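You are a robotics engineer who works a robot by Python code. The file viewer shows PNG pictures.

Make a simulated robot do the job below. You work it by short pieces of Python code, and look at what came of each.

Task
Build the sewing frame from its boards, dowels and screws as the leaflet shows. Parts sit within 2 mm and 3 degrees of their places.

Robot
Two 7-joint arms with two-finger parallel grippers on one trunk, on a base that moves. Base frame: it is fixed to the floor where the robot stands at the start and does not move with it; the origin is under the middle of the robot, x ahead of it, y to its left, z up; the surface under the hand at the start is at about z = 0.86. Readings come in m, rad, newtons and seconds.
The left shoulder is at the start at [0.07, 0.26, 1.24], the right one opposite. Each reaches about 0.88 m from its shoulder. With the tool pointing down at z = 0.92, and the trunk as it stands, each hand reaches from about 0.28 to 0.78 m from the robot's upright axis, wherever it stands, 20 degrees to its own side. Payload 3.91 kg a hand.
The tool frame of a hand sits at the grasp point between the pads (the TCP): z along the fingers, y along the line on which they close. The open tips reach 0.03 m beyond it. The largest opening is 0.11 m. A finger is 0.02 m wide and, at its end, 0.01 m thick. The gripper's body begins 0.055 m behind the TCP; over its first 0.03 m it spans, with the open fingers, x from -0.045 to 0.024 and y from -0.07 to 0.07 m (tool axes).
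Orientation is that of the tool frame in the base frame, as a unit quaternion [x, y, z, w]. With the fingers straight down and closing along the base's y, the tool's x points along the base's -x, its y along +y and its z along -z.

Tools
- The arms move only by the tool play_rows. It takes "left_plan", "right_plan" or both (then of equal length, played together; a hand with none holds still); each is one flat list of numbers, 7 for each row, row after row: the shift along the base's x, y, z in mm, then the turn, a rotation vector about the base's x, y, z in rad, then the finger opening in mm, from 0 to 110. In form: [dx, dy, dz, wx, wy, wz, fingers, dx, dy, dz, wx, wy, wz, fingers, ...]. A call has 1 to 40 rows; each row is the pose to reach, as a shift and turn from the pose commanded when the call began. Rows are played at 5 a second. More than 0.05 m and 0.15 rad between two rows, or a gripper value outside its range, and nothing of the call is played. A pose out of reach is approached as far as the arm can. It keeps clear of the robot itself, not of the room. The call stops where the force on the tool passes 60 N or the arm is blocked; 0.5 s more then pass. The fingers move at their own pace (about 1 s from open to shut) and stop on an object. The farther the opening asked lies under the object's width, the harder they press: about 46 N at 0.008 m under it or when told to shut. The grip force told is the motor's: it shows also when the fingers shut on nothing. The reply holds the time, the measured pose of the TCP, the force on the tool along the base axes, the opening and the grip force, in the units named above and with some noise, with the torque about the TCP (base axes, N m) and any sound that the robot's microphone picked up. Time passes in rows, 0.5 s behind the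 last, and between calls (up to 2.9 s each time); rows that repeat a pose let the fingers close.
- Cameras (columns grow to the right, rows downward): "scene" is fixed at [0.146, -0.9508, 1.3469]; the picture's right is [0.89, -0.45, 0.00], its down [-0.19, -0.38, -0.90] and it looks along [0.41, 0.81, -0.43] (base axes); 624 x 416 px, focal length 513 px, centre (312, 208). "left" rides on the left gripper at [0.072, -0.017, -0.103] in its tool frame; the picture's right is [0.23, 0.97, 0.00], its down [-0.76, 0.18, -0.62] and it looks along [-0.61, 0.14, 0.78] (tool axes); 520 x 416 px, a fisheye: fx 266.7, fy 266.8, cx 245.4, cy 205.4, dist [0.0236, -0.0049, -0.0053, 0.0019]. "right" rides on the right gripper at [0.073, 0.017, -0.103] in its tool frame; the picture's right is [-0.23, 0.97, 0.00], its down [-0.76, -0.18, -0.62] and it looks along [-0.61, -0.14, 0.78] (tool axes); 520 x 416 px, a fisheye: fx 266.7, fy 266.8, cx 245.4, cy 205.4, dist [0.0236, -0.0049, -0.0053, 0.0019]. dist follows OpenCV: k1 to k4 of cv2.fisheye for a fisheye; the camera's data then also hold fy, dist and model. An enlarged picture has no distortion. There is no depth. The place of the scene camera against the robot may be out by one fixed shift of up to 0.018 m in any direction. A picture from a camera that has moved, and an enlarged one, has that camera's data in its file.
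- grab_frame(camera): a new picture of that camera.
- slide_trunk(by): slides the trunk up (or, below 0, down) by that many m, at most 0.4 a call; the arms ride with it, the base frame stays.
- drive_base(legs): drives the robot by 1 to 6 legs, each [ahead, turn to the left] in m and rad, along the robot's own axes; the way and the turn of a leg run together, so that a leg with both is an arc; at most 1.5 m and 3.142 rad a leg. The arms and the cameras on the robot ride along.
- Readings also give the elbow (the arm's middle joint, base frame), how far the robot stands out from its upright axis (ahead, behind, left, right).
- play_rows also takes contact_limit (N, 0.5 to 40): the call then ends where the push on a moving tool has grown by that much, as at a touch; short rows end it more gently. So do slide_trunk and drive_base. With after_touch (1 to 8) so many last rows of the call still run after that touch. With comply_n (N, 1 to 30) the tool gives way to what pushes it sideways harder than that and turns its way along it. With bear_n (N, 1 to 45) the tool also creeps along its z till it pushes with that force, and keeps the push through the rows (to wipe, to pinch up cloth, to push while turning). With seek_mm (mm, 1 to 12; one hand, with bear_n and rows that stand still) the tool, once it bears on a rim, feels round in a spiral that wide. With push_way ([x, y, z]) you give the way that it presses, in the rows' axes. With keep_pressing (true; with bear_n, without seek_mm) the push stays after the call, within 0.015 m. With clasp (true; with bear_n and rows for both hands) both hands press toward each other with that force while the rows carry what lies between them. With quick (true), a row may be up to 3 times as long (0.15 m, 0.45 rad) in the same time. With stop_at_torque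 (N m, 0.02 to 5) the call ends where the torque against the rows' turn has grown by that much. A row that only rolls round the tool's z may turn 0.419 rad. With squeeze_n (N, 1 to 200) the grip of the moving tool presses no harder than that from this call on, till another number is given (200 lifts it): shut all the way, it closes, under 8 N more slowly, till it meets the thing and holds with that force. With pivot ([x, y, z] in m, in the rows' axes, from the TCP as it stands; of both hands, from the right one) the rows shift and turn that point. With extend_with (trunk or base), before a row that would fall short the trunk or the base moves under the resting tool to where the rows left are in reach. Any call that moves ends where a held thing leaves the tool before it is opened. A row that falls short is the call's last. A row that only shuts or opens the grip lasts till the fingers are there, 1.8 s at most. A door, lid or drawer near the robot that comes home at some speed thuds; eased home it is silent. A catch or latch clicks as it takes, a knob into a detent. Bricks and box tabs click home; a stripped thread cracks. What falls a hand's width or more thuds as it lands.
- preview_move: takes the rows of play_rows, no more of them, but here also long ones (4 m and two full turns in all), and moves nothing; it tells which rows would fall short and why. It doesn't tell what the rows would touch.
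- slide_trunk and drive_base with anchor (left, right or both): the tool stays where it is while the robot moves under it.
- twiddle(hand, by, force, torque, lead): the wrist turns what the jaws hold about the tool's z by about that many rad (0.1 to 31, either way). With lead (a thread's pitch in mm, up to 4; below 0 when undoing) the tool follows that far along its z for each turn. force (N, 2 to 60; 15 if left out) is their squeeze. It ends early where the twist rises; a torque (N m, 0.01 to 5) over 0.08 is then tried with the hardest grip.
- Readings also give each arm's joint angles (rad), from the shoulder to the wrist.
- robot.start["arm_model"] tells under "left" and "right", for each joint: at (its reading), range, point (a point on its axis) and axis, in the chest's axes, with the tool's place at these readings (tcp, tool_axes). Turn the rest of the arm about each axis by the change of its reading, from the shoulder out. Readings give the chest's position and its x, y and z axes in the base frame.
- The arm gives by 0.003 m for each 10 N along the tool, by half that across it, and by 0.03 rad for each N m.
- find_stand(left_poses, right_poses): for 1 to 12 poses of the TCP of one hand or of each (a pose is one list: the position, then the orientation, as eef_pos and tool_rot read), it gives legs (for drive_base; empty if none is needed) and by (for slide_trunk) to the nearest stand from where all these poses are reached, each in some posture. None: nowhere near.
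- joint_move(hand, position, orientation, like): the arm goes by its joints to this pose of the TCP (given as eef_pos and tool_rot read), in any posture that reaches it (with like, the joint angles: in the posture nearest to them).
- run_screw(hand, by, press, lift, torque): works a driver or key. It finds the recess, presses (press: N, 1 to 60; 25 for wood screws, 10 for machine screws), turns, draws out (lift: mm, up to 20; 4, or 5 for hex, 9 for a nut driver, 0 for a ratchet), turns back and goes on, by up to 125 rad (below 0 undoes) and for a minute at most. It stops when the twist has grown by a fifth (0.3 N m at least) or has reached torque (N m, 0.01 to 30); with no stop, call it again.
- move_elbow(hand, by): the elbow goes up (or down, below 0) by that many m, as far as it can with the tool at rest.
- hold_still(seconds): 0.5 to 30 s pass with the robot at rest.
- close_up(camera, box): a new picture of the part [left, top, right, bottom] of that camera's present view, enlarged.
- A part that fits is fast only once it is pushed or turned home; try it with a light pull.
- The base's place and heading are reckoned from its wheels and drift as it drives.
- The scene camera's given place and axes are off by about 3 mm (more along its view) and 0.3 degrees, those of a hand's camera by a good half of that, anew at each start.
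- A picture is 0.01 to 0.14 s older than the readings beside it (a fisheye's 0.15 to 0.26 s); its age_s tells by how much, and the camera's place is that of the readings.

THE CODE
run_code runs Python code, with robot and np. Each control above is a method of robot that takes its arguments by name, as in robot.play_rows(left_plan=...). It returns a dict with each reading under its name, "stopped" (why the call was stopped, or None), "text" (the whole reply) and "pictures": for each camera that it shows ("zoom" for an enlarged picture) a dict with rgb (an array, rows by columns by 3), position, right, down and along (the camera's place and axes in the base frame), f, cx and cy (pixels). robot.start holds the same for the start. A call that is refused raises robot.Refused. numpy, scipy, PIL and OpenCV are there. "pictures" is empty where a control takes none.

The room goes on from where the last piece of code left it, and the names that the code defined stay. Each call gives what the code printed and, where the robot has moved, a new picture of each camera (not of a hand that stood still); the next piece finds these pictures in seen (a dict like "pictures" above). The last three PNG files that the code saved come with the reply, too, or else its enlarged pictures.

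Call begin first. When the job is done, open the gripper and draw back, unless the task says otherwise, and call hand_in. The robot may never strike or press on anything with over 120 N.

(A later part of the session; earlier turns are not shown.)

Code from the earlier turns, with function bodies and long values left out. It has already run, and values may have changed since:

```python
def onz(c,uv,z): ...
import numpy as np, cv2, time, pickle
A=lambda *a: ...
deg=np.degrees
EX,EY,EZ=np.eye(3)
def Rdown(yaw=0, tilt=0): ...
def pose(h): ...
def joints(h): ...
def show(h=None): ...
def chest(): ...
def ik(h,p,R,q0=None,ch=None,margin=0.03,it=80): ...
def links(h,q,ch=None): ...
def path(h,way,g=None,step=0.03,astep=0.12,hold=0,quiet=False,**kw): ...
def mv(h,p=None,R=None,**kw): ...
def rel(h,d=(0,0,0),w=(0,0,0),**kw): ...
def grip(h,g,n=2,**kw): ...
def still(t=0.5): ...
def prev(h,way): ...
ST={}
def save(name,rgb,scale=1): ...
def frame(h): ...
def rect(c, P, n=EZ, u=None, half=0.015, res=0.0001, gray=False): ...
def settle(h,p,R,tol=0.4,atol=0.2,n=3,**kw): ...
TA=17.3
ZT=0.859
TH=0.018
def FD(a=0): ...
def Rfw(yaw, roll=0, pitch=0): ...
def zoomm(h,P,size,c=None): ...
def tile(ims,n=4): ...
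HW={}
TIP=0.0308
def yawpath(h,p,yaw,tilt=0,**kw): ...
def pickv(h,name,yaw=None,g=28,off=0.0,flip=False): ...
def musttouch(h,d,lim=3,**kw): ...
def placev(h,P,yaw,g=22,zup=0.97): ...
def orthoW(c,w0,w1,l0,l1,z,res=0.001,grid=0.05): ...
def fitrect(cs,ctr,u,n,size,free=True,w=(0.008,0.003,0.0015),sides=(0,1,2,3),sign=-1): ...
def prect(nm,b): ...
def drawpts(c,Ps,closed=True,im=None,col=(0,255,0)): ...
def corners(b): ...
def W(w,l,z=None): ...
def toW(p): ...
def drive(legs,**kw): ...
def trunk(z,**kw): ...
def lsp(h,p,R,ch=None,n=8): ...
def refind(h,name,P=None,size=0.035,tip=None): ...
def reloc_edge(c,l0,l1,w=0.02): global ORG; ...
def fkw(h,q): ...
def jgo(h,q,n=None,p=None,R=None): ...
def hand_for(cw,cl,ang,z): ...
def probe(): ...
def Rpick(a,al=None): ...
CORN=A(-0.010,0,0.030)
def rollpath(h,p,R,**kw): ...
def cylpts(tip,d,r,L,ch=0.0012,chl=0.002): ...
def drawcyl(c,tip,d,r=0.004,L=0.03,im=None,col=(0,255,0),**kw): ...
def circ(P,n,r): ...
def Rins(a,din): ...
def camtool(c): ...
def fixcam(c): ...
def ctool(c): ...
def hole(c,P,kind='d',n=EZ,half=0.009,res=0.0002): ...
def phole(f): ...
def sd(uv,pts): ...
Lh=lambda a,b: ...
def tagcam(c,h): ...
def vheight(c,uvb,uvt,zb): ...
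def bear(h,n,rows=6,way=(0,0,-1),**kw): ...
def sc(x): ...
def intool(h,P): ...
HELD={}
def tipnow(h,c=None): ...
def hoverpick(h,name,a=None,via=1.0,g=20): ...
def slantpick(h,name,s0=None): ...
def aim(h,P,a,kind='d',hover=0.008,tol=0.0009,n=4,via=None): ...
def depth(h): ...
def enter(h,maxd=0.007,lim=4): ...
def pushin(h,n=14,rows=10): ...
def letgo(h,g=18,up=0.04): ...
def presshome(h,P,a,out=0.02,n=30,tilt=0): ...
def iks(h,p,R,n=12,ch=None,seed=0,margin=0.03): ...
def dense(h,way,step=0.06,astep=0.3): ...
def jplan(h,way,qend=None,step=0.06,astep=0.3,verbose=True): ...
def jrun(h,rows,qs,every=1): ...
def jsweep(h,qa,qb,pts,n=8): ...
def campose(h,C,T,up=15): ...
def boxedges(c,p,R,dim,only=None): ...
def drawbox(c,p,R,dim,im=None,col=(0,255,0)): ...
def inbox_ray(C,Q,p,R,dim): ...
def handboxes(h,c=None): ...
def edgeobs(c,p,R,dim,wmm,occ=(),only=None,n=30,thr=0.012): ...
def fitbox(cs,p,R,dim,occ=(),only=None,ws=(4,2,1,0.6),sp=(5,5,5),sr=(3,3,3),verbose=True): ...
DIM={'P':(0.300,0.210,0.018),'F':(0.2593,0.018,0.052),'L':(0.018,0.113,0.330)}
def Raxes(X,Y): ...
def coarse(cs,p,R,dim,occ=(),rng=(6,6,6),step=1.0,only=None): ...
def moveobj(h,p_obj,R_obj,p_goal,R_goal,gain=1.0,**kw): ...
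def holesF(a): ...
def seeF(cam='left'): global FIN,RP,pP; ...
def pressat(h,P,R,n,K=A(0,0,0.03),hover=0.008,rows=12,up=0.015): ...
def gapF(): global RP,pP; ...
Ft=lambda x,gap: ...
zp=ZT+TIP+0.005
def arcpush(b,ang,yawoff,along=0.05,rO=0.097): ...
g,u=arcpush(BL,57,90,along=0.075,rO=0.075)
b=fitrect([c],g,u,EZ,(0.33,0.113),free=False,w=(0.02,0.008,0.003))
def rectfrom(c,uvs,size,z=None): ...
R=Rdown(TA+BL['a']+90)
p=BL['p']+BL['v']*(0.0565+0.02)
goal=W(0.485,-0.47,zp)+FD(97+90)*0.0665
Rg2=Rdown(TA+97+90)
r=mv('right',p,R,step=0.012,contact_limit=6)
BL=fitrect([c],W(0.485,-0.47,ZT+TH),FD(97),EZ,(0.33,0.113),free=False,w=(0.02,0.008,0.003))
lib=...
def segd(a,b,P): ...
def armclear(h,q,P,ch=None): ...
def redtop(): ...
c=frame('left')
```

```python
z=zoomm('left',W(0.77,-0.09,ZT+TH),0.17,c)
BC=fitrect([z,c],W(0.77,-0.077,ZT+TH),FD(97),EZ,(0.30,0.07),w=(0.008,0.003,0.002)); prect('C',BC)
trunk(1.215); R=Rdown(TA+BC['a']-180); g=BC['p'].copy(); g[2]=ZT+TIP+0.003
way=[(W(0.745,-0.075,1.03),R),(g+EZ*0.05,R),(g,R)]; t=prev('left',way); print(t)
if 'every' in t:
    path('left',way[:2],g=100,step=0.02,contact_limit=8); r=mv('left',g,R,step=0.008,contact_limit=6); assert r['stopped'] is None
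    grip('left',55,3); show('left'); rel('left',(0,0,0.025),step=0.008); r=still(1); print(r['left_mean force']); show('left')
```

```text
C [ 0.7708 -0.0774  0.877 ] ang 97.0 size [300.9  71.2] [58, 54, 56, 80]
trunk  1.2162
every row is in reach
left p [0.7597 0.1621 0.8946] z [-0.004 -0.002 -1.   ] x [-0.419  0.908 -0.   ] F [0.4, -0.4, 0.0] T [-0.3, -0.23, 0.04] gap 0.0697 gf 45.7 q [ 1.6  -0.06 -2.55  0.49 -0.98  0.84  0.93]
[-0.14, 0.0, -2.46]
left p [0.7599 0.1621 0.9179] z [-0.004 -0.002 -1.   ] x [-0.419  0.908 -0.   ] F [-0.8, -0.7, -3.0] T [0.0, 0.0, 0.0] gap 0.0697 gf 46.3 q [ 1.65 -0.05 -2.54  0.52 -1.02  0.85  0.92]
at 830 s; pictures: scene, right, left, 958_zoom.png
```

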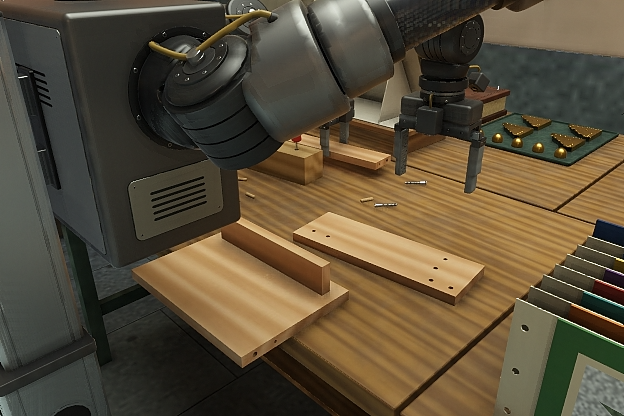

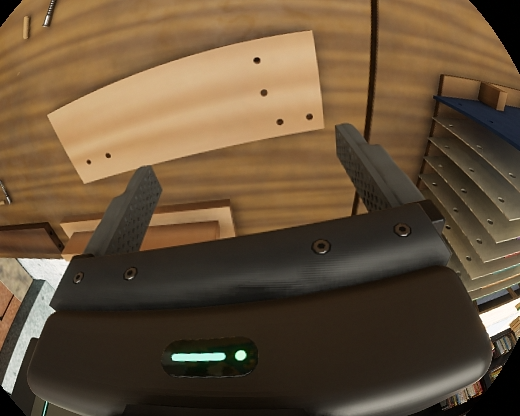

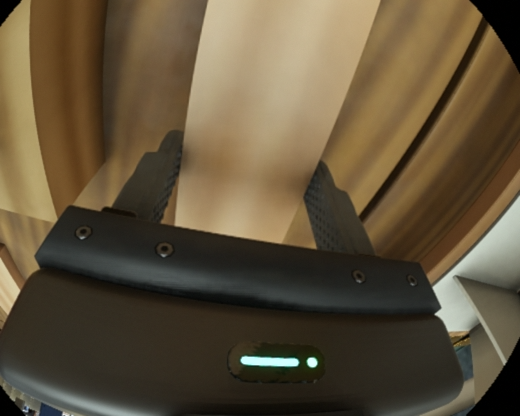

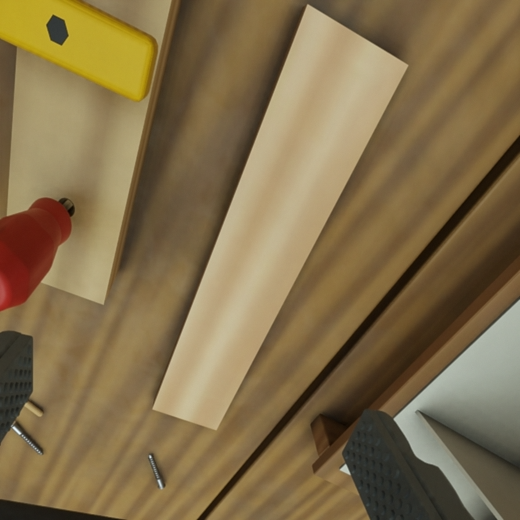

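```python
mv('right',W(0.5,-0.6,1.05)); trunk(1.41); show('left')
mv('left',W(0.70,-0.10,1.135),Rdown(TA-83)); 
yawpath('left',W(0.53,-0.215,1.135),TA-180); trunk(1.27); show('left')
R=Rdown(TA-180); mv('left',W(0.53,-0.215,ZT+TIP+0.012),R,step=0.015,contact_limit=6,hold=1); show('left')
musttouch('left',(0,0,-0.016),3); print(pose('left')[0][2]); assert pose('left')[0][2]<0.897
grip('left',90,2); rel('left',(0,0,0.1),step=0.015); still(0.5)
```

```text
trunk  1.4104
left p [0.7613 0.1612 1.1135] z [-0.005 -0.004 -1.   ] x [-0.419  0.908 -0.002] F [-0.5, -0.4, -2.5] T [0.01, 0.0, 0.02] gap 0.0697 gf 46.5 q [ 1.65 -0.04 -2.54  0.55 -1.    0.85  0.94]
trunk  1.2698
left p [ 0.5726 -0.0387  0.9951] z [ 0.002 -0.002 -1.   ] x [0.954 0.299 0.002] F [0.1, 0.0, -2.4] T [-0.04, -0.01, 0.0] gap 0.0697 gf 46.1 q [ 1.91  0.1  -2.11  1.87 -0.99  0.18  0.17]
left p [ 0.5727 -0.0423  0.9014] z [ 0.  0. -1.] x [0.954 0.299 0.   ] F [0.0, -0.3, -3.2] T [-0.02, 0.02, 0.01] gap 0.0697 gf 45.9 q [ 1.71  0.05 -2.19  1.76 -0.94  0.03  0.1 ]
0.894
at 852 s; pictures: scene, right, left
```

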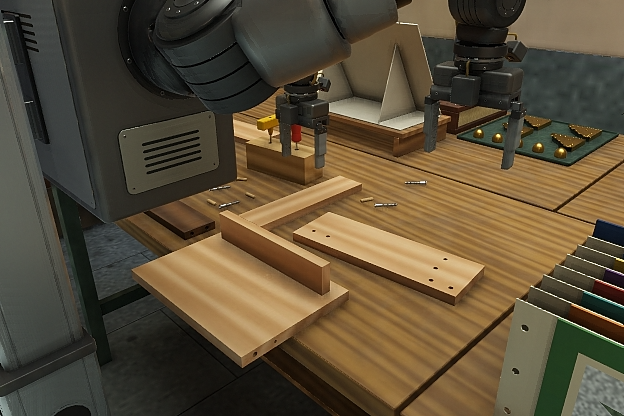

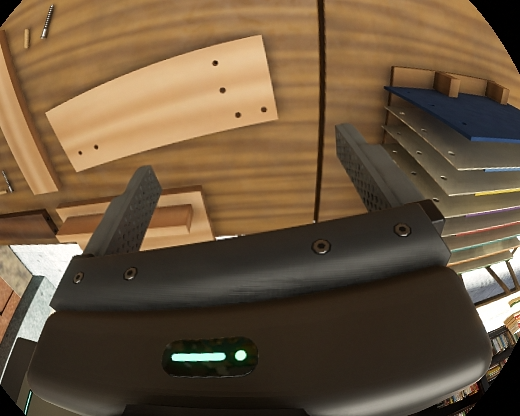

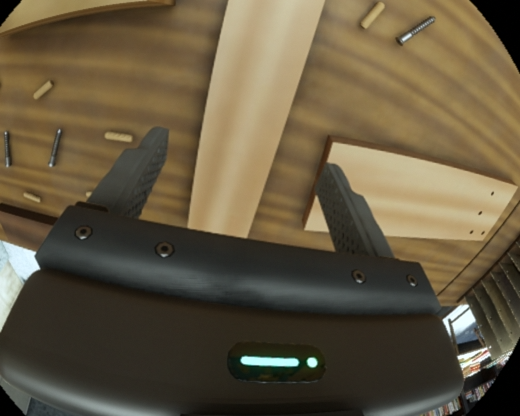

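```python
mv('right',W(0.45,-0.66,1.1)); trunk(1.235)
HW['s4'].update(p=W(0.795,-0.315,0.863),a=131.5,d=FD(131.5))
R=Rdown(TA-48.5,30); K=A(0.01,0,0.03)
mv('left',W(0.58,-0.25,1.0)); rollpath('left',W(0.66,-0.26,1.0),R,g=26)
mv('left',W(0.795,-0.315,0.90)-R@K,R); still(0.6); show('left'); print(armclear('left',joints('left'),redtop()))
o=refind('left','s4',size=0.042); save('z0.png',o['im'])
```

```text
trunk  1.2343
left p [ 0.849  -0.0535  0.9286] z [ 0.426 -0.258 -0.867] x [-0.744  0.446 -0.498] F [0.1, 0.4, 0.0] T [0.0, 0.01, 0.01] gap 0.0256 gf 0.0 q [ 1.51 -0.08 -1.82  0.69 -0.84  0.15  1.6 ]
[0.124, 0.088, 0.125, 0.131]
s4 [ 0.7995 -0.3233  0.863 ] 130.0 0.25
at 862 s; pictures: scene, right, left, z0.png
```

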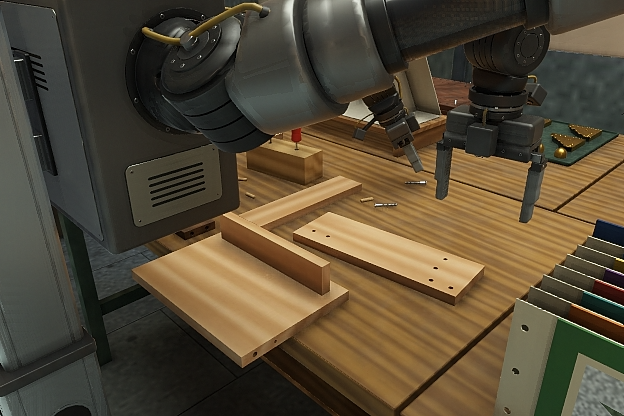

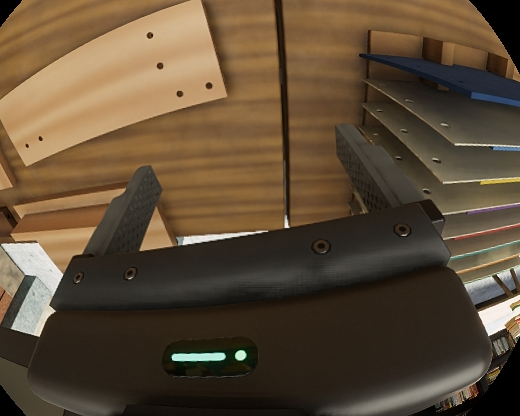

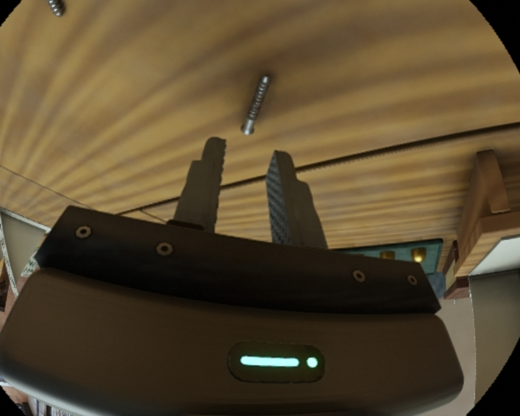

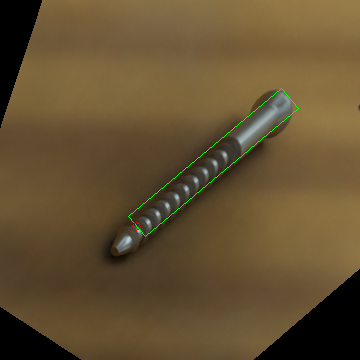

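```python
R=Rdown(TA+o['a']-180,30); g=o['p']-o['d']*0.002; g[2]=ZT
mv('left',g+EZ*0.03-R@K,R); mv('left',g+EZ*0.006-R@K,R,step=0.006,hold=1); musttouch('left',(0,0,-0.012),2,step=0.001)
grip('left',0,2); rel('left',(0,0,0.06),step=0.012); print(ST['left_finger_gap']); assert ST['left_finger_gap']>0.003
g=W(0.585,-0.40,ZT); mv('left',g+EZ*0.06-R@K,R); mv('left',g+EZ*0.007-R@K,R,step=0.008,hold=1,contact_limit=4); musttouch('left',(0,0,-0.012),2,step=0.001)
p,R_=pose('left'); print((p+R_@K)[2]); assert (p+R_@K)[2]<ZT+0.003
grip('left',22,2); rel('left',(0,0,0.06),step=0.012)
HW['s4'].update(p=W(0.585,-0.40,0.863)); HW['s4']['a']=130.; mv('left',W(0.56,-0.36,0.96),Rdown(TA-50))
o=pickv('left','s4',flip=True); save('z0.png',o['im']); show('left')
```

```text
0.0053
0.8600277772222777
s4 [ 0.5782 -0.3923  0.863 ] 128.0 0.22
touch z 0.8895 True
gap 0.0054 45.7
gap 0.0054
left p [ 0.672  -0.1931  0.9421] z [ 0.  0. -1.] x [-0.824  0.567  0.   ] F [0.1, 0.5, -0.1] T [0.01, 0.06, -0.01] gap 0.0054 gf 45.6 q [ 1.7  -0.36 -1.96  1.05 -1.24  0.32  2.11]
at 887 s; pictures: scene, left, z0.png
```

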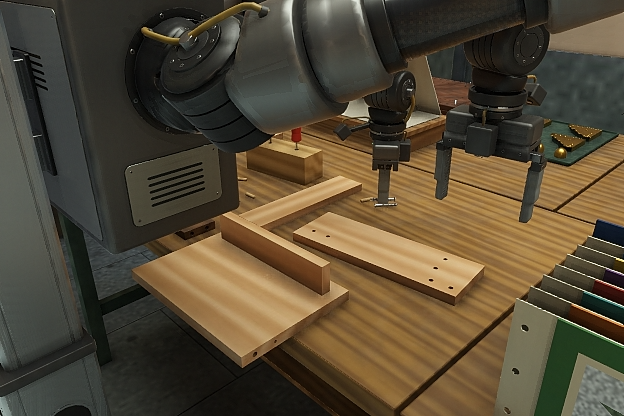

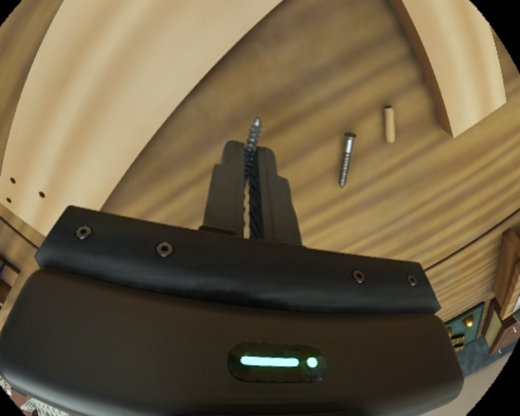

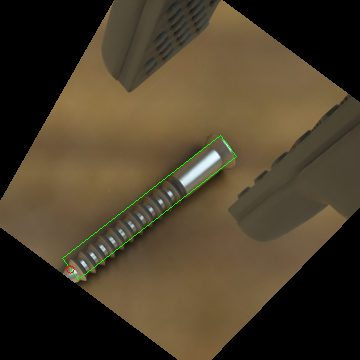

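```python
mv('left',W(0.52,-0.33,0.98)); yawpath('left',W(0.45,-0.2,0.98),TA-130)
placev('left',W(0.445,0.03),TA-185,zup=0.98); o=refind('left','s4',W(0.445,0.03,0.863),tip=-5,size=0.042)
rel('left',(0,0,0.15)); drive([[-0.14,0]]); trunk(1.32); still(0.5); show(); 
c=frame('left'); save('z0.png',orthoW(c,0.2,0.6,-0.3,0.2,0.863,0.0007))
```

```text
touch z 0.8918
s4 [0.4402 0.0257 0.863 ] -6 0.25
drive  (array([-0.0779, -0.2789]), 0.05, 1.2377)
trunk  1.3166
left p [0.2848 0.1261 1.1731] z [-0.002  0.002 -1.   ] x [ 0.977  0.215 -0.002] F [-0.1, -0.1, -0.6] T [0.0, -0.04, 0.01] gap 0.0224 gf 0.1 q [ 2.32  0.84 -2.1   2.39 -1.26  0.37 -0.17]
right p [ 0.496  -0.5296  1.1436] z [ 0.001 -0.004 -1.   ] x [ 0.911  0.412 -0.001] F [0.0, -0.4, 0.0] T [-0.03, -0.01, 0.02] gap 0.1078 gf 0.0 q [ 2.28  1.01 -2.16  2.32 -1.35  0.28 -0.46]
at 905 s; pictures: scene, right, left, z0.png
```

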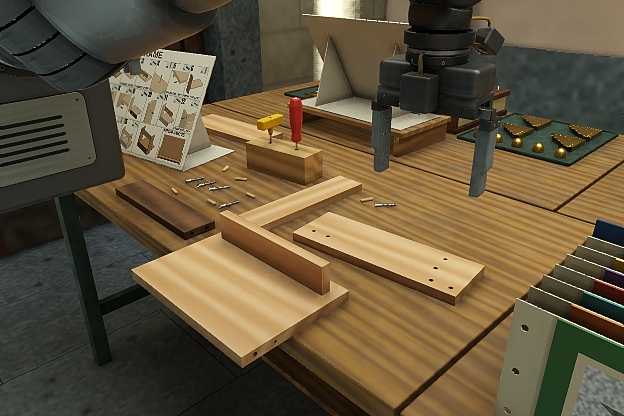

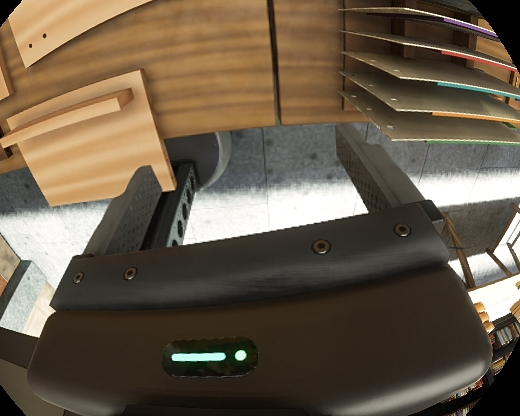

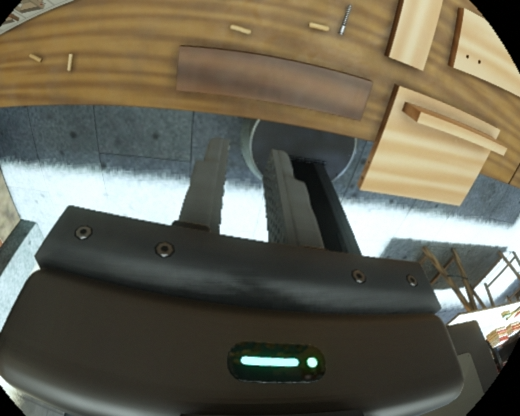

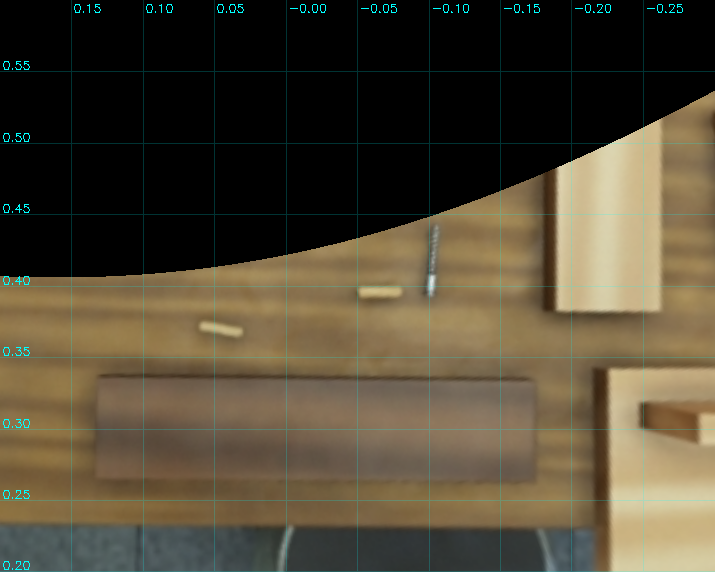

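```python
mv('left',W(0.36,0.05,1.2),Rdown(TA-120)); mv('right',W(0.42,-0.42,1.08),Rdown(TA+160),g=44)
drive([[-0.11,0]]); still(0.5)
c=frame('right'); reloc_edge(c,-0.55,-0.66)
way=[(W(0.33,-0.34,1.07),Rfw(70,-90,35)),(W(0.36,-0.36,1.07),Rfw(45,-90)),(W(0.36,-0.44,1.05),Rfw(15,-90)),(W(0.24,-0.48,0.99),Rfw(12,-90))]
way2=[(W(0.09,-0.45,0.95),Rfw(10,-90)),(W(0.08,-0.37,0.868),Rfw(0,-90))]
t=prev('right',way+way2); print(t)
if 'every' in t:
    for w_ in way: path('right',[w_]); print(toW(A(ST['right_elbow'])).round(2),joints('right').round(2))
```

```text
drive  (array([-0.1896, -0.2825]), 0.1, 1.3168)
edge 0.229 slope deg 0.33 sd 0.0002 30
every row is in reach
[ 0.19 -0.76  1.28] [ 1.47  0.7  -1.8   2.   -0.35 -0.16 -0.12]
[ 0.12 -0.77  1.14] [ 0.92  0.73 -1.68  1.99  0.57 -0.3  -0.68]
[ 0.07 -0.74  1.06] [ 0.64  0.65 -1.55  2.06  1.12 -0.57 -1.19]
[-0.06 -0.76  1.02] [ 0.2   0.72 -1.44  2.19  1.22 -0.25 -1.4 ]
at 920 s; pictures: scene, right, left
```

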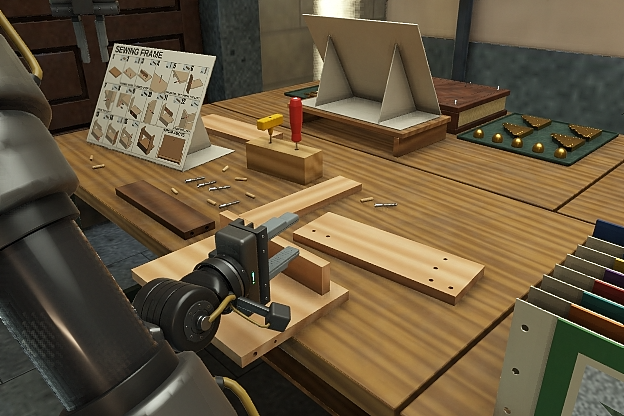

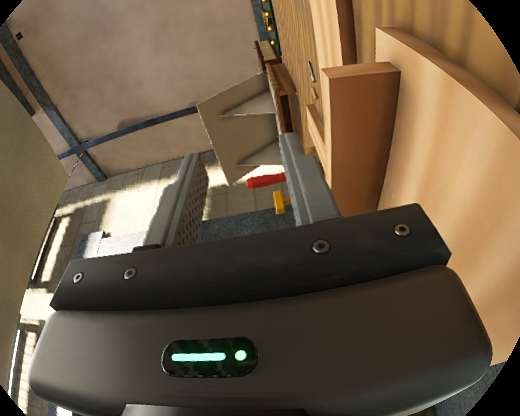

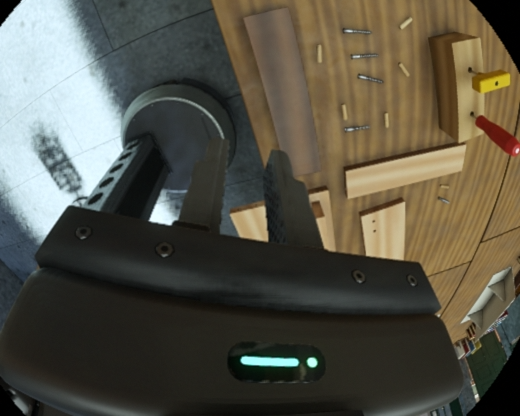

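```python
path('right',way2,step=0.02); show('right')
mv('left',W(0.30,-0.24,1.14),Rdown(TA-90),g=110); still(0.6)
c=frame('left'); z=zoomm('left',W(0.237,-0.35,ZT+TH),0.19,c); occ=handboxes('left',c)+handboxes('right')
g=W(0.237,-0.37,0.868); RP=Raxes(FD(90),FD(0)); occF=[(g+RP@A(0,0.074,-0.035),RP,DIM['F'])]
q=coarse(z,g,RP,DIM['P'],occ+occF,(8,8,1)); pP,RP=fitbox(z,q,RP,DIM['P'],occ+occF,sr=(0.2,0.2,2),sp=(3,3,1),ws=(3,2,1,0.6)); print(toW(pP),deg(np.arctan2(RP[:,1]@FD(90),RP[:,1]@FD())))
save('z0.png',drawbox(z,pP,RP,DIM['P']))
```

```text
right p [ 0.1924 -0.3229  0.8665] z [0.955 0.298 0.007] x [ 0.298 -0.955 -0.002] F [-0.2, 0.7, 0.0] T [-0.03, -0.02, -0.03] gap 0.0439 gf 0.1 q [-0.38  0.18 -1.18  1.69  1.21  0.34 -1.49]
  coarse [-0.  3.  1.] 5.18
  fit shift [0.8 0.4 0.9] turn [-0.21 -0.16  0.61] 0-1-1:29/34 0+1-1:84/84 1-1+1:68/70 1+1+1:56/70 2+1-1:4/8 2+1+1:1/8
[ 0.2378 -0.3666  0.8699] 0.6146783724071835
at 927 s; pictures: scene, right, left, z0.png
```

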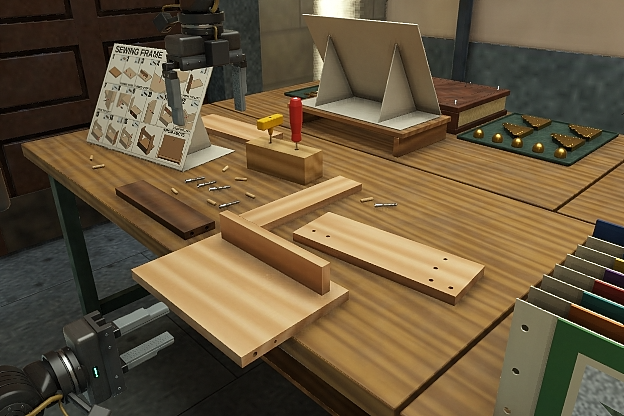

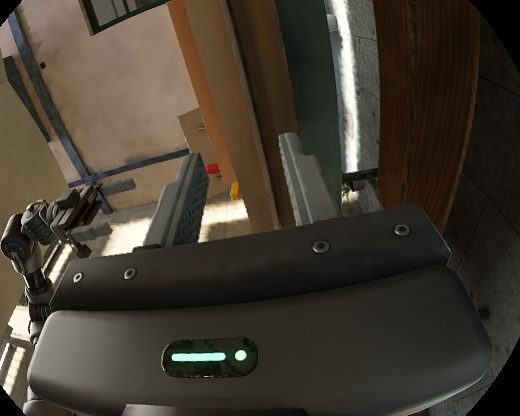

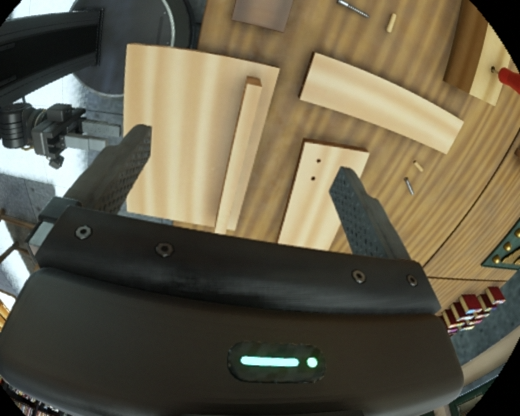

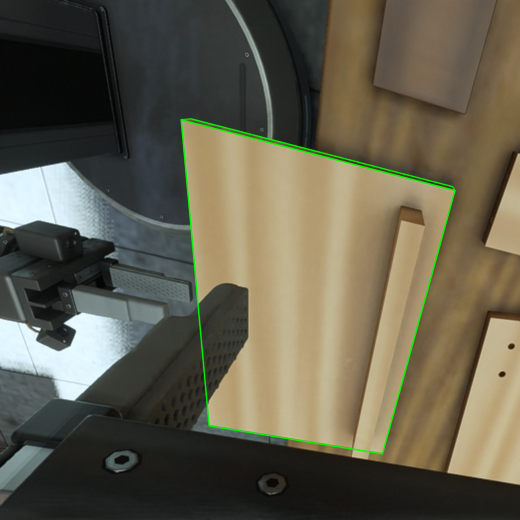

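```python
mv('left',W(0.36,0.0,1.2),Rdown(TA-90))
R=Rfw(0.4,-90); p=pP-FD(0.4)*(0.105-0.048); p[2]=0.868
r=mv('right',p,R,step=0.012,contact_limit=6); assert r['stopped'] is None; print(settle('right',p,R,1.0,0.4,2))
grip('right',0,3); show('right'); pc,Rc=ctool(frame('right'))
RPn=Raxes(FD(90.4),FD(0.4)); PIN=(Rc.T@(A(pP[0],pP[1],0.868)-pc),Rc.T@RPn); print(PIN)
P1=W(0.30,-0.43,1.05)
path('right',[(p+EZ*0.02,R)],step=0.006); path('right',[(W(0.19,-0.39,0.96),R),(P1,Rfw(3,-90))],step=0.02)
mv('right',P1,Rfw(3,180),astep=0.08); r=still(1.5); show('right'); print(r['right_mean force'])
mv('right',P1,Rfw(3,90),astep=0.08); r=still(0.6); show('right')
```

```text
(array([0.7791, 1.0156, 2.1   ]), array([-0.3696, -0.2325, -0.4258]))
right p [ 0.2874 -0.2903  0.8683] z [0.949 0.315 0.006] x [ 0.315 -0.949 -0.004] F [-0.9, -0.5, 6.5] T [-0.06, -0.02, 0.05] gap 0.0181 gf 46.0 q [-0.21  0.16 -1.08  1.65  1.09  0.18 -1.48]
(array([-0.0001,  0.002 ,  0.0577]), array([[-1.    ,  0.0064,  0.0022],
       [ 0.0022,  0.0054,  1.    ],
       [ 0.0064,  1.    , -0.0054]]))
right p [ 0.4204 -0.3154  1.0497] z [0.934 0.356 0.006] x [ 0.007 -0.002 -1.   ] F [0.4, 0.3, -9.3] T [-0.22, 0.64, 0.0] gap 0.0181 gf 46.1 q [ 0.05  0.3  -0.91  2.21  0.96 -0.43 -0.21]
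[0.17, -0.19, -9.51]
right p [ 0.4216 -0.3157  1.0497] z [ 0.936  0.351 -0.002] x [-0.351  0.936  0.003] F [-0.7, -0.3, -8.9] T [-0.18, 0.64, 0.01] gap 0.0181 gf 45.9 q [ 0.02  0.27 -0.86  2.21  0.92 -0.44  1.35]
at 953 s; pictures: scene, right, left
```

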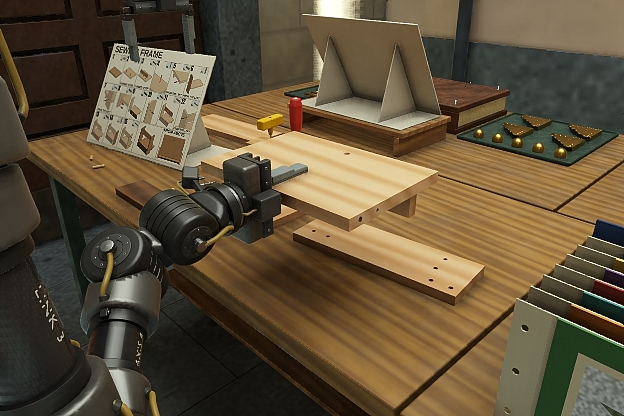

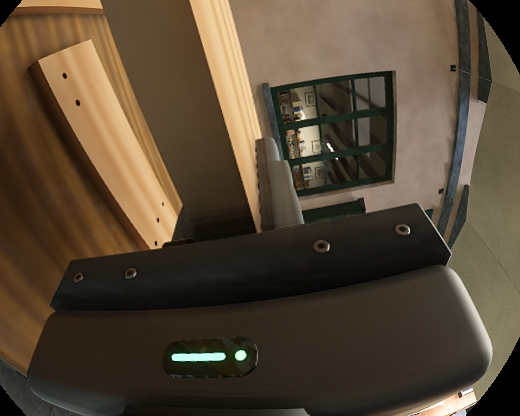

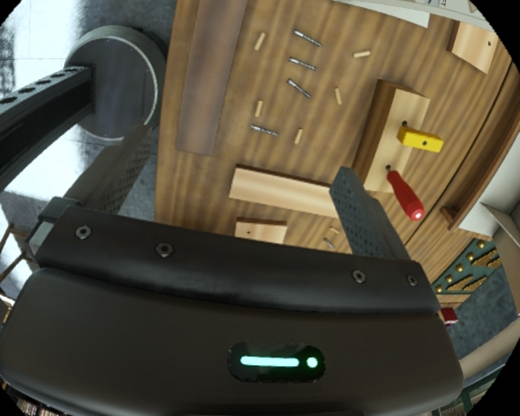

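```python
mv('left',W(0.30,0.02,1.2)); drive([[0.09,0]])
R=Rfw(8,90); way=[(W(0.36,-0.46,1.0),R),(W(0.25,-0.47,0.97),R),(W(0.25,-0.47,0.93),R)]; t=prev('right',way); print(t); assert 'every' in t
path('right',way,step=0.015); print(settle('right',*way[-1],1.0,0.25,3))
musttouch('right',(0,0,-0.016),3,step=0.001); r=still(0.8); show('right'); print(r['right_mean force'],toW(A(ST['right_elbow'])))
```

```text
drive  (array([-0.0973, -0.279 ]), -0.3, 1.3179)
every row is in reach
(array([-0.4735,  0.4188,  0.    ]), array([ 0.1803, -0.0179,  0.0688]))
right p [ 0.383  -0.3687  0.9194] z [0.902 0.432 0.011] x [-0.432  0.902  0.   ] F [-1.5, 0.7, -5.9] T [0.07, 0.32, 0.01] gap 0.0181 gf 45.8 q [-0.35  0.51 -0.95  2.03  0.9   0.11  1.68]
[-0.44, 0.2, -5.89] [-0.1335 -0.6978  0.9876]
at 964 s; pictures: scene, right, left
```

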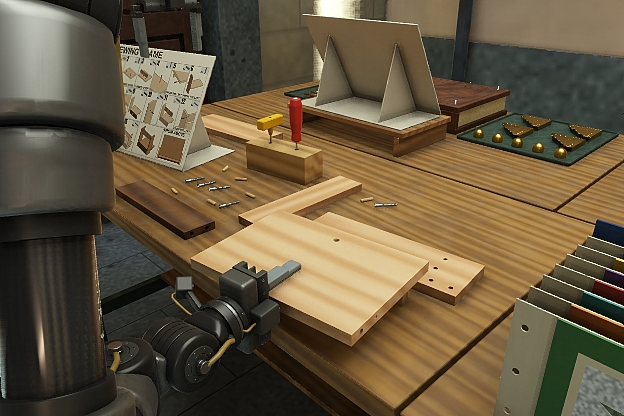

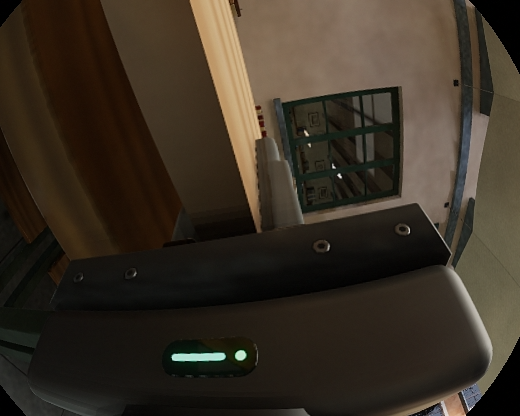

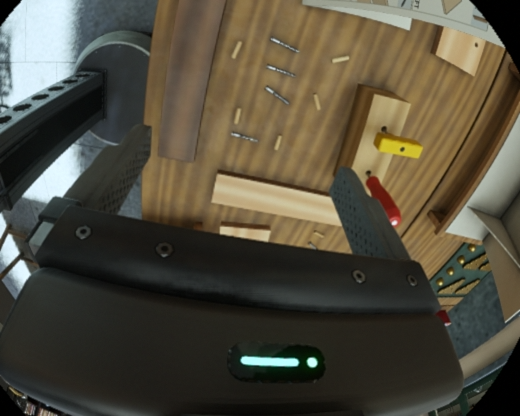

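```python
HW['s3'].update(p=W(0.651,-0.346,0.863),a=-34.,d=FD(-34))
R=Rpick(-34); cpt=HW['s3']['p']-FD(-34)*0.014; cpt[2]=ZT
o=lsp('left',cpt-R@CORN,R)
q,e=ik('left',cpt-R@CORN,R,A(1.3,0,-2.2,1,-0.4,-0.3,0)); print(q,e)
```

```text
[ 1.05 -0.02 -1.48  0.75 -0.3  -0.32 -1.85] m 0.39 elbow [ 0.3  -0.06  1.13]
[ 0.68 -0.33 -0.09  0.77 -0.14 -0.67  2.88] m 0.08 elbow [ 0.22 -0.14  1.06]
[ 1.3546 -0.168  -2.5346  0.7798 -0.038  -0.1701 -0.8186] 6.340439145252705e-05
at 964 s; pictures: none, as the robot has not moved
```

```python
mv('left',W(0.45,-0.15,1.1))
o=hoverpick('left','s3',via=1.02); show('left'); print(toW(A(ST['left_elbow'])))
z=zoomm('left',o['p'],0.035)
tipw=o['p']+o['d']*0.025
save('z0.png',tile([o['im'],drawcyl(z,tipw,o['d'],0.0035,0.05,im=drawpts(z,circ(o['p']-o['d']*0.025+EZ*0.001,o['d'],0.005)))]),1.3)
```

```text
s3 [ 0.6538 -0.3475  0.863 ] -34.0 0.21
left p [ 0.6659 -0.1085  0.934 ] z [ 0.736 -0.224 -0.639] x [ 0.611 -0.188  0.769] F [-0.6, 0.3, 1.0] T [-0.03, 0.01, 0.01] gap 0.0202 gf 0.1 q [ 1.43  0.06 -2.19  1.18 -0.18 -0.38 -1.1 ]
[ 0.3415 -0.0225  1.2446]
at 973 s; pictures: scene, left, z0.png
```

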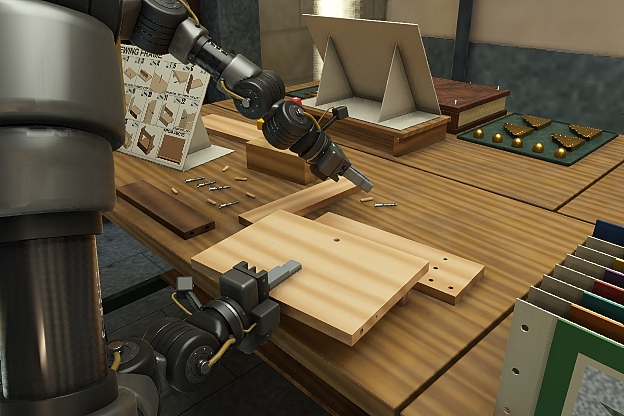

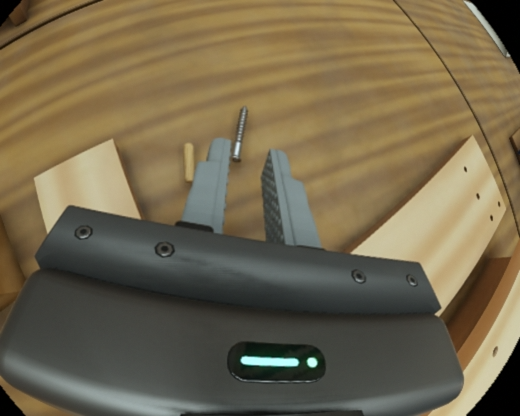

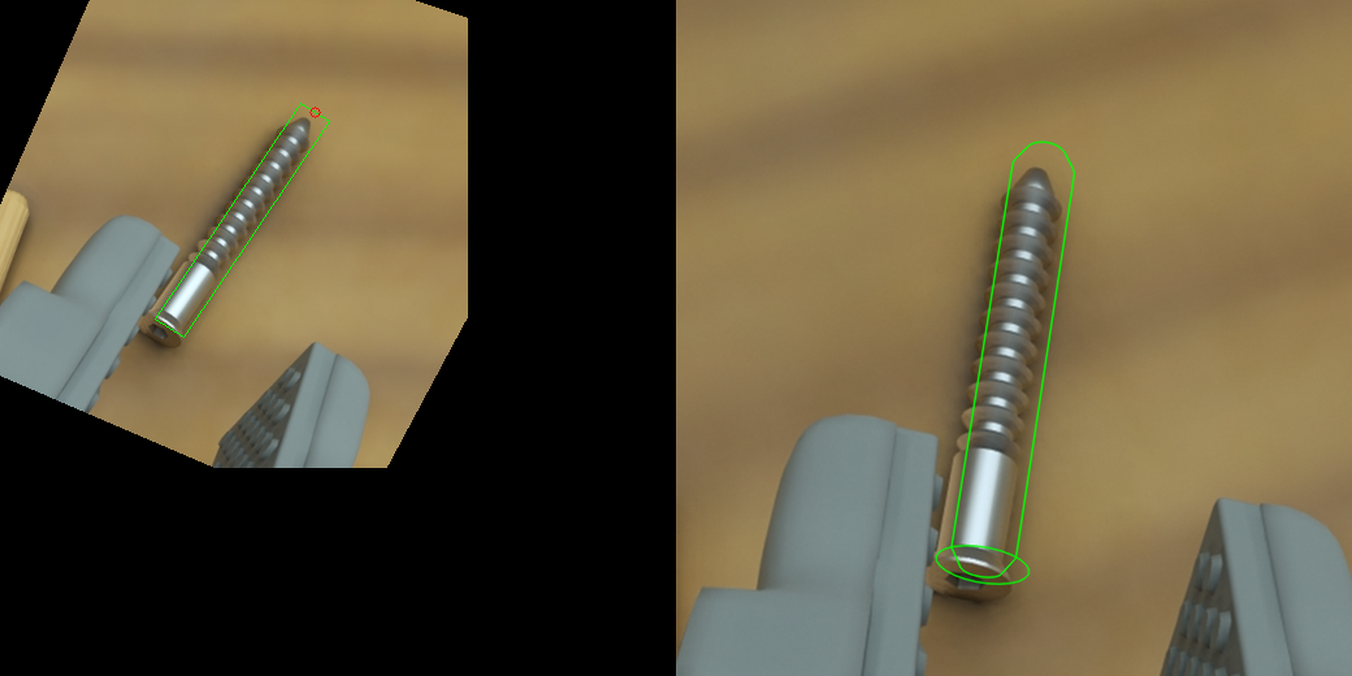

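```python
src=open('lib19.py').read()
i=src.index('def slantpick'); j=src.index('def aim')
s=src[i:j].replace("0.006 if name[0]=='d' else 0.011","0.006 if name[0]=='d' else 0.012")
s=s.replace("grip(h,0,2); d=Rc.T@o2['d'];","grip(h,0,2); s+=0 if name[0]=='d' else 0.0018; d=Rc.T@(o2['d']-EZ*(0 if name[0]=='d' else 0.033));").replace("else 0.0043","else 0.0043")
open('lib27.py','w').write(s); exec(s)
im=slantpick('left','s3'); print(HELD); save('z0.png',im,1.3)
```

```text
kept old place
  off along 2.0 side 1.5
  kept old place
  off along -0.9 side -0.4
  corner z 0.8601 s 13.0
  gap 0.0056
{'left': {'name': 's3', 'd': array([0.6186, 0.    , 0.7857]), 'tip': array([0.0152, 0.    , 0.055 ]), 'L': 0.05, 's': np.float64(0.014763832974336675)}}
at 984 s; pictures: scene, left, z0.png
```

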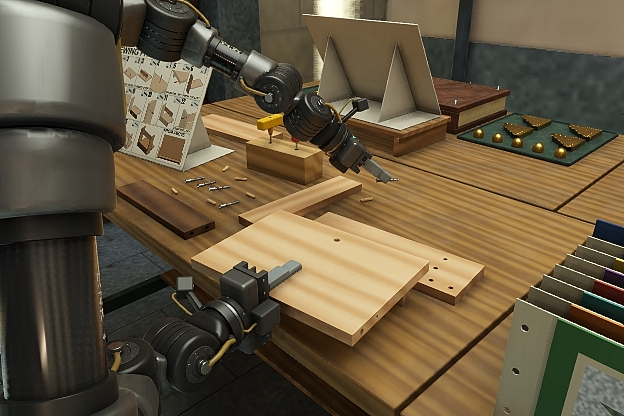

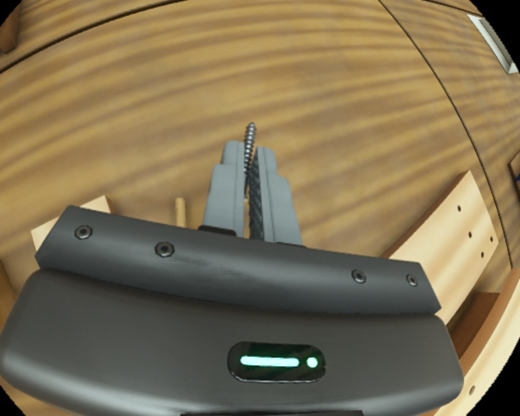

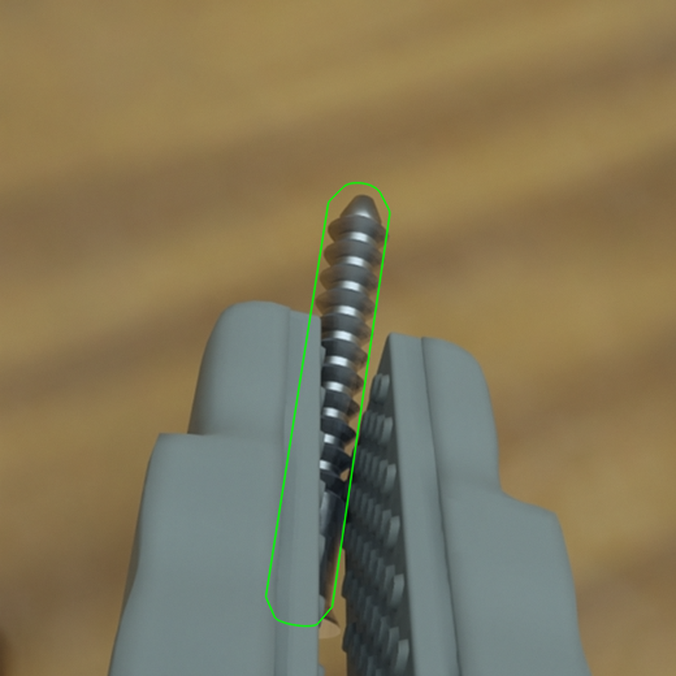

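```python
def Ppose():
    pc,Rc=ctool(frame('right')); return pc+Rc@PIN[0],Rc@PIN[1]
pP,RP=Ppose(); Hs4=pP+RP@A(0,0.074,0.009); print(toW(Hs4),RP[:,2])
mv('left',W(0.52,-0.30,1.05))
im=aim('left',Hs4,-65,kind='c',via=1.06); save('z0.png',im); show('left')
```

```text
[ 0.3803 -0.4531  0.934 ] [-0.0175 -0.0037  0.9998]
  hole-tip [ -1.9   1.2 -16.8] dia 10.34 sc 0.96 z 0.929
  hole-tip [-0.4  0.9 -9.5] dia 10.35 sc 0.95 z 0.9294
  hole-tip [ 0.4  0.1 -8.6] dia 10.44 sc 0.96 z 0.9303
left p [ 0.4839 -0.2961  0.9908] z [ 0.422 -0.456 -0.783] x [-0.527  0.579 -0.622] F [0.1, 0.1, 0.4] T [0.04, 0.0, 0.03] gap 0.0056 gf 46.2 q [ 1.14  0.01 -1.41  1.66 -1.03 -0.64  1.7 ]
at 996 s; pictures: scene, left, z0.png
```

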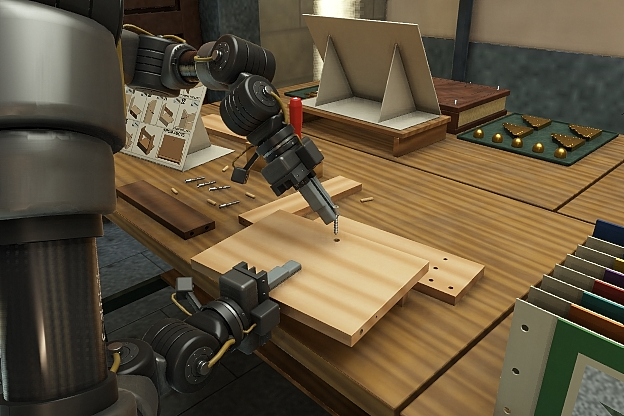

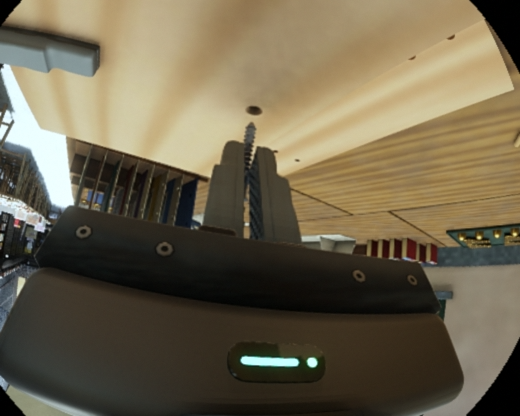

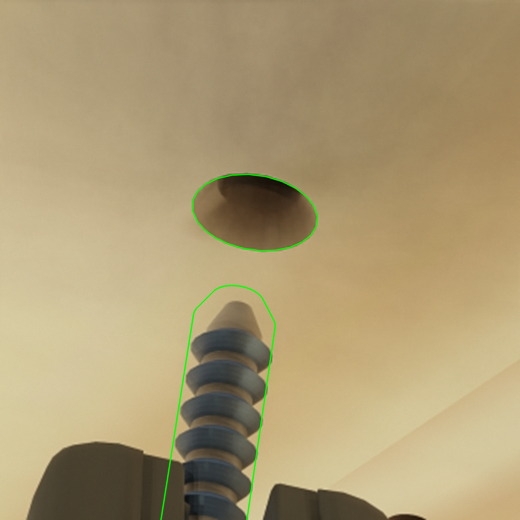

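```python
src=open('lib19.py').read(); i=src.index('def aim'); j=src.index('def depth')
s=src[i:j].replace("P=f['p']; ew","P=f['p3']; ew").replace("H['hole']=f['p']","H['hole']=f['p3']"); open('lib28.py','w').write(s); exec(s)
d=enter('left',0.023,3); show('left')
z=zoomm('scene',Hs4+EZ*0.012,0.03); save('z1.png',z['rgb'])
```

```text
touch True depth 8.0 [1.07, -0.09, 0.75]
left p [ 0.4845 -0.2961  0.9742] z [ 0.422 -0.459 -0.782] x [-0.524  0.579 -0.624] F [1.2, -0.8, 0.6] T [-0.04, -0.1, 0.01] gap 0.0056 gf 46.8 q [ 1.11  0.02 -1.42  1.64 -0.98 -0.65  1.64]
at 1001 s; pictures: scene, left, z1.png
```

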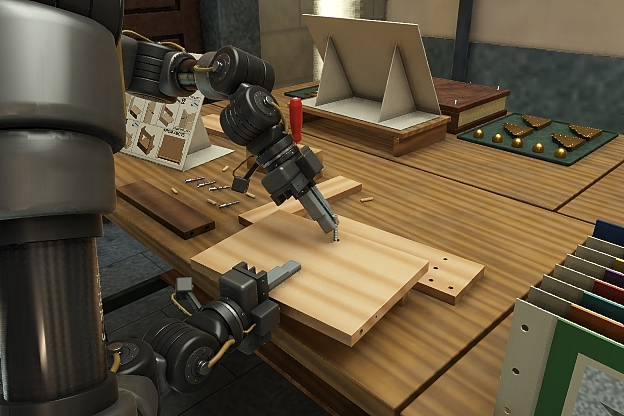

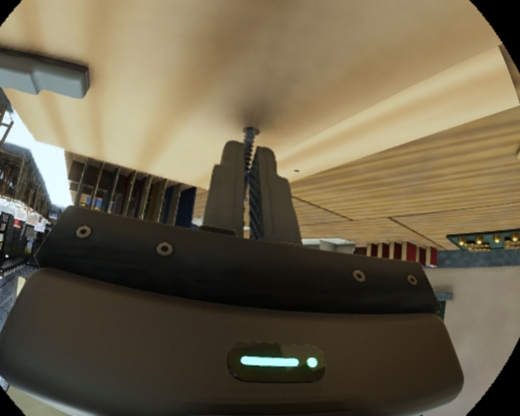

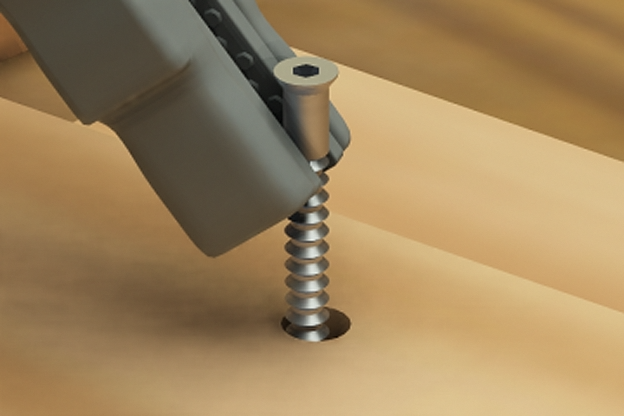

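```python
rel('left',FD(-45)*0.0012); 
r=bear('left',4,10); print(depth('left'),r.get('left_mean force'))
r=bear('left',5,10); print(depth('left'),r.get('left_mean force'))
z=zoomm('scene',Hs4+EZ*0.012,0.03); save('z1.png',z['rgb'])
```

```text
22.285197398159152 [-0.04, -0.1, 0.04]
22.38519739815914 [0.23, -0.31, 4.92]
at 1006 s; pictures: scene, left, z1.png
```

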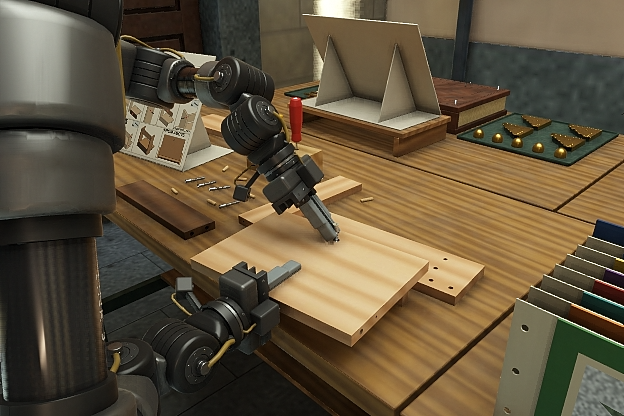

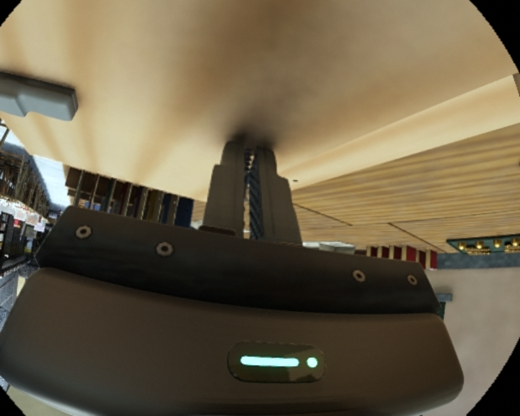

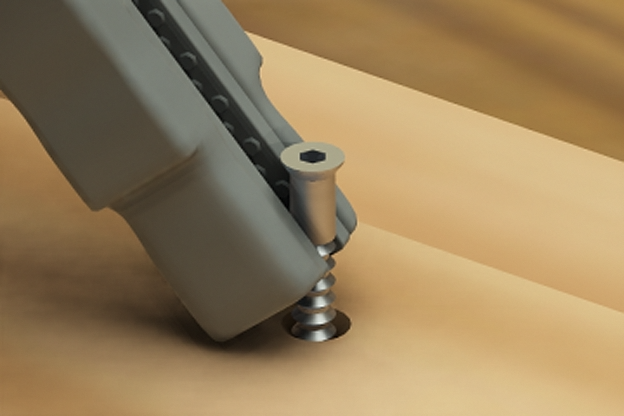

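```python
bear('left',1.5,4); letgo('left',22,0.06); still(0.5)
zs=zoomm('scene',Hs4+EZ*0.012,0.03)
mv('left',W(0.45,-0.25,1.12),Rdown(TA-50,15)); mv('left',W(0.58,0.0,1.14),Rdown(TA-60,0),g=110); still(0.6); show('left')
c=frame('left'); z=zoomm('left',W(0.622,-0.005,0.98),0.06,c); zs2=zoomm('scene',W(0.622,-0.005,0.96),0.06)
im,G=rect(z,W(0.622,-0.005,0.9946),EZ,FD(),0.06,0.00025)
save('z0.png',tile([zs['rgb'],zs2['rgb']])); save('z1.png',tile([z['rgb'],np.nan_to_num(im).astype(np.uint8)]))
```

```text
left p [0.5575 0.1821 1.1394] z [-0.001 -0.004 -1.   ] x [-0.738  0.675 -0.001] F [0.6, 0.6, -0.2] T [0.0, -0.03, -0.01] gap 0.1102 gf 0.0 q [ 1.9   0.19 -2.31  0.79 -1.31  0.7   1.1 ]
at 1015 s; pictures: scene, left, z0.png, z1.png
```

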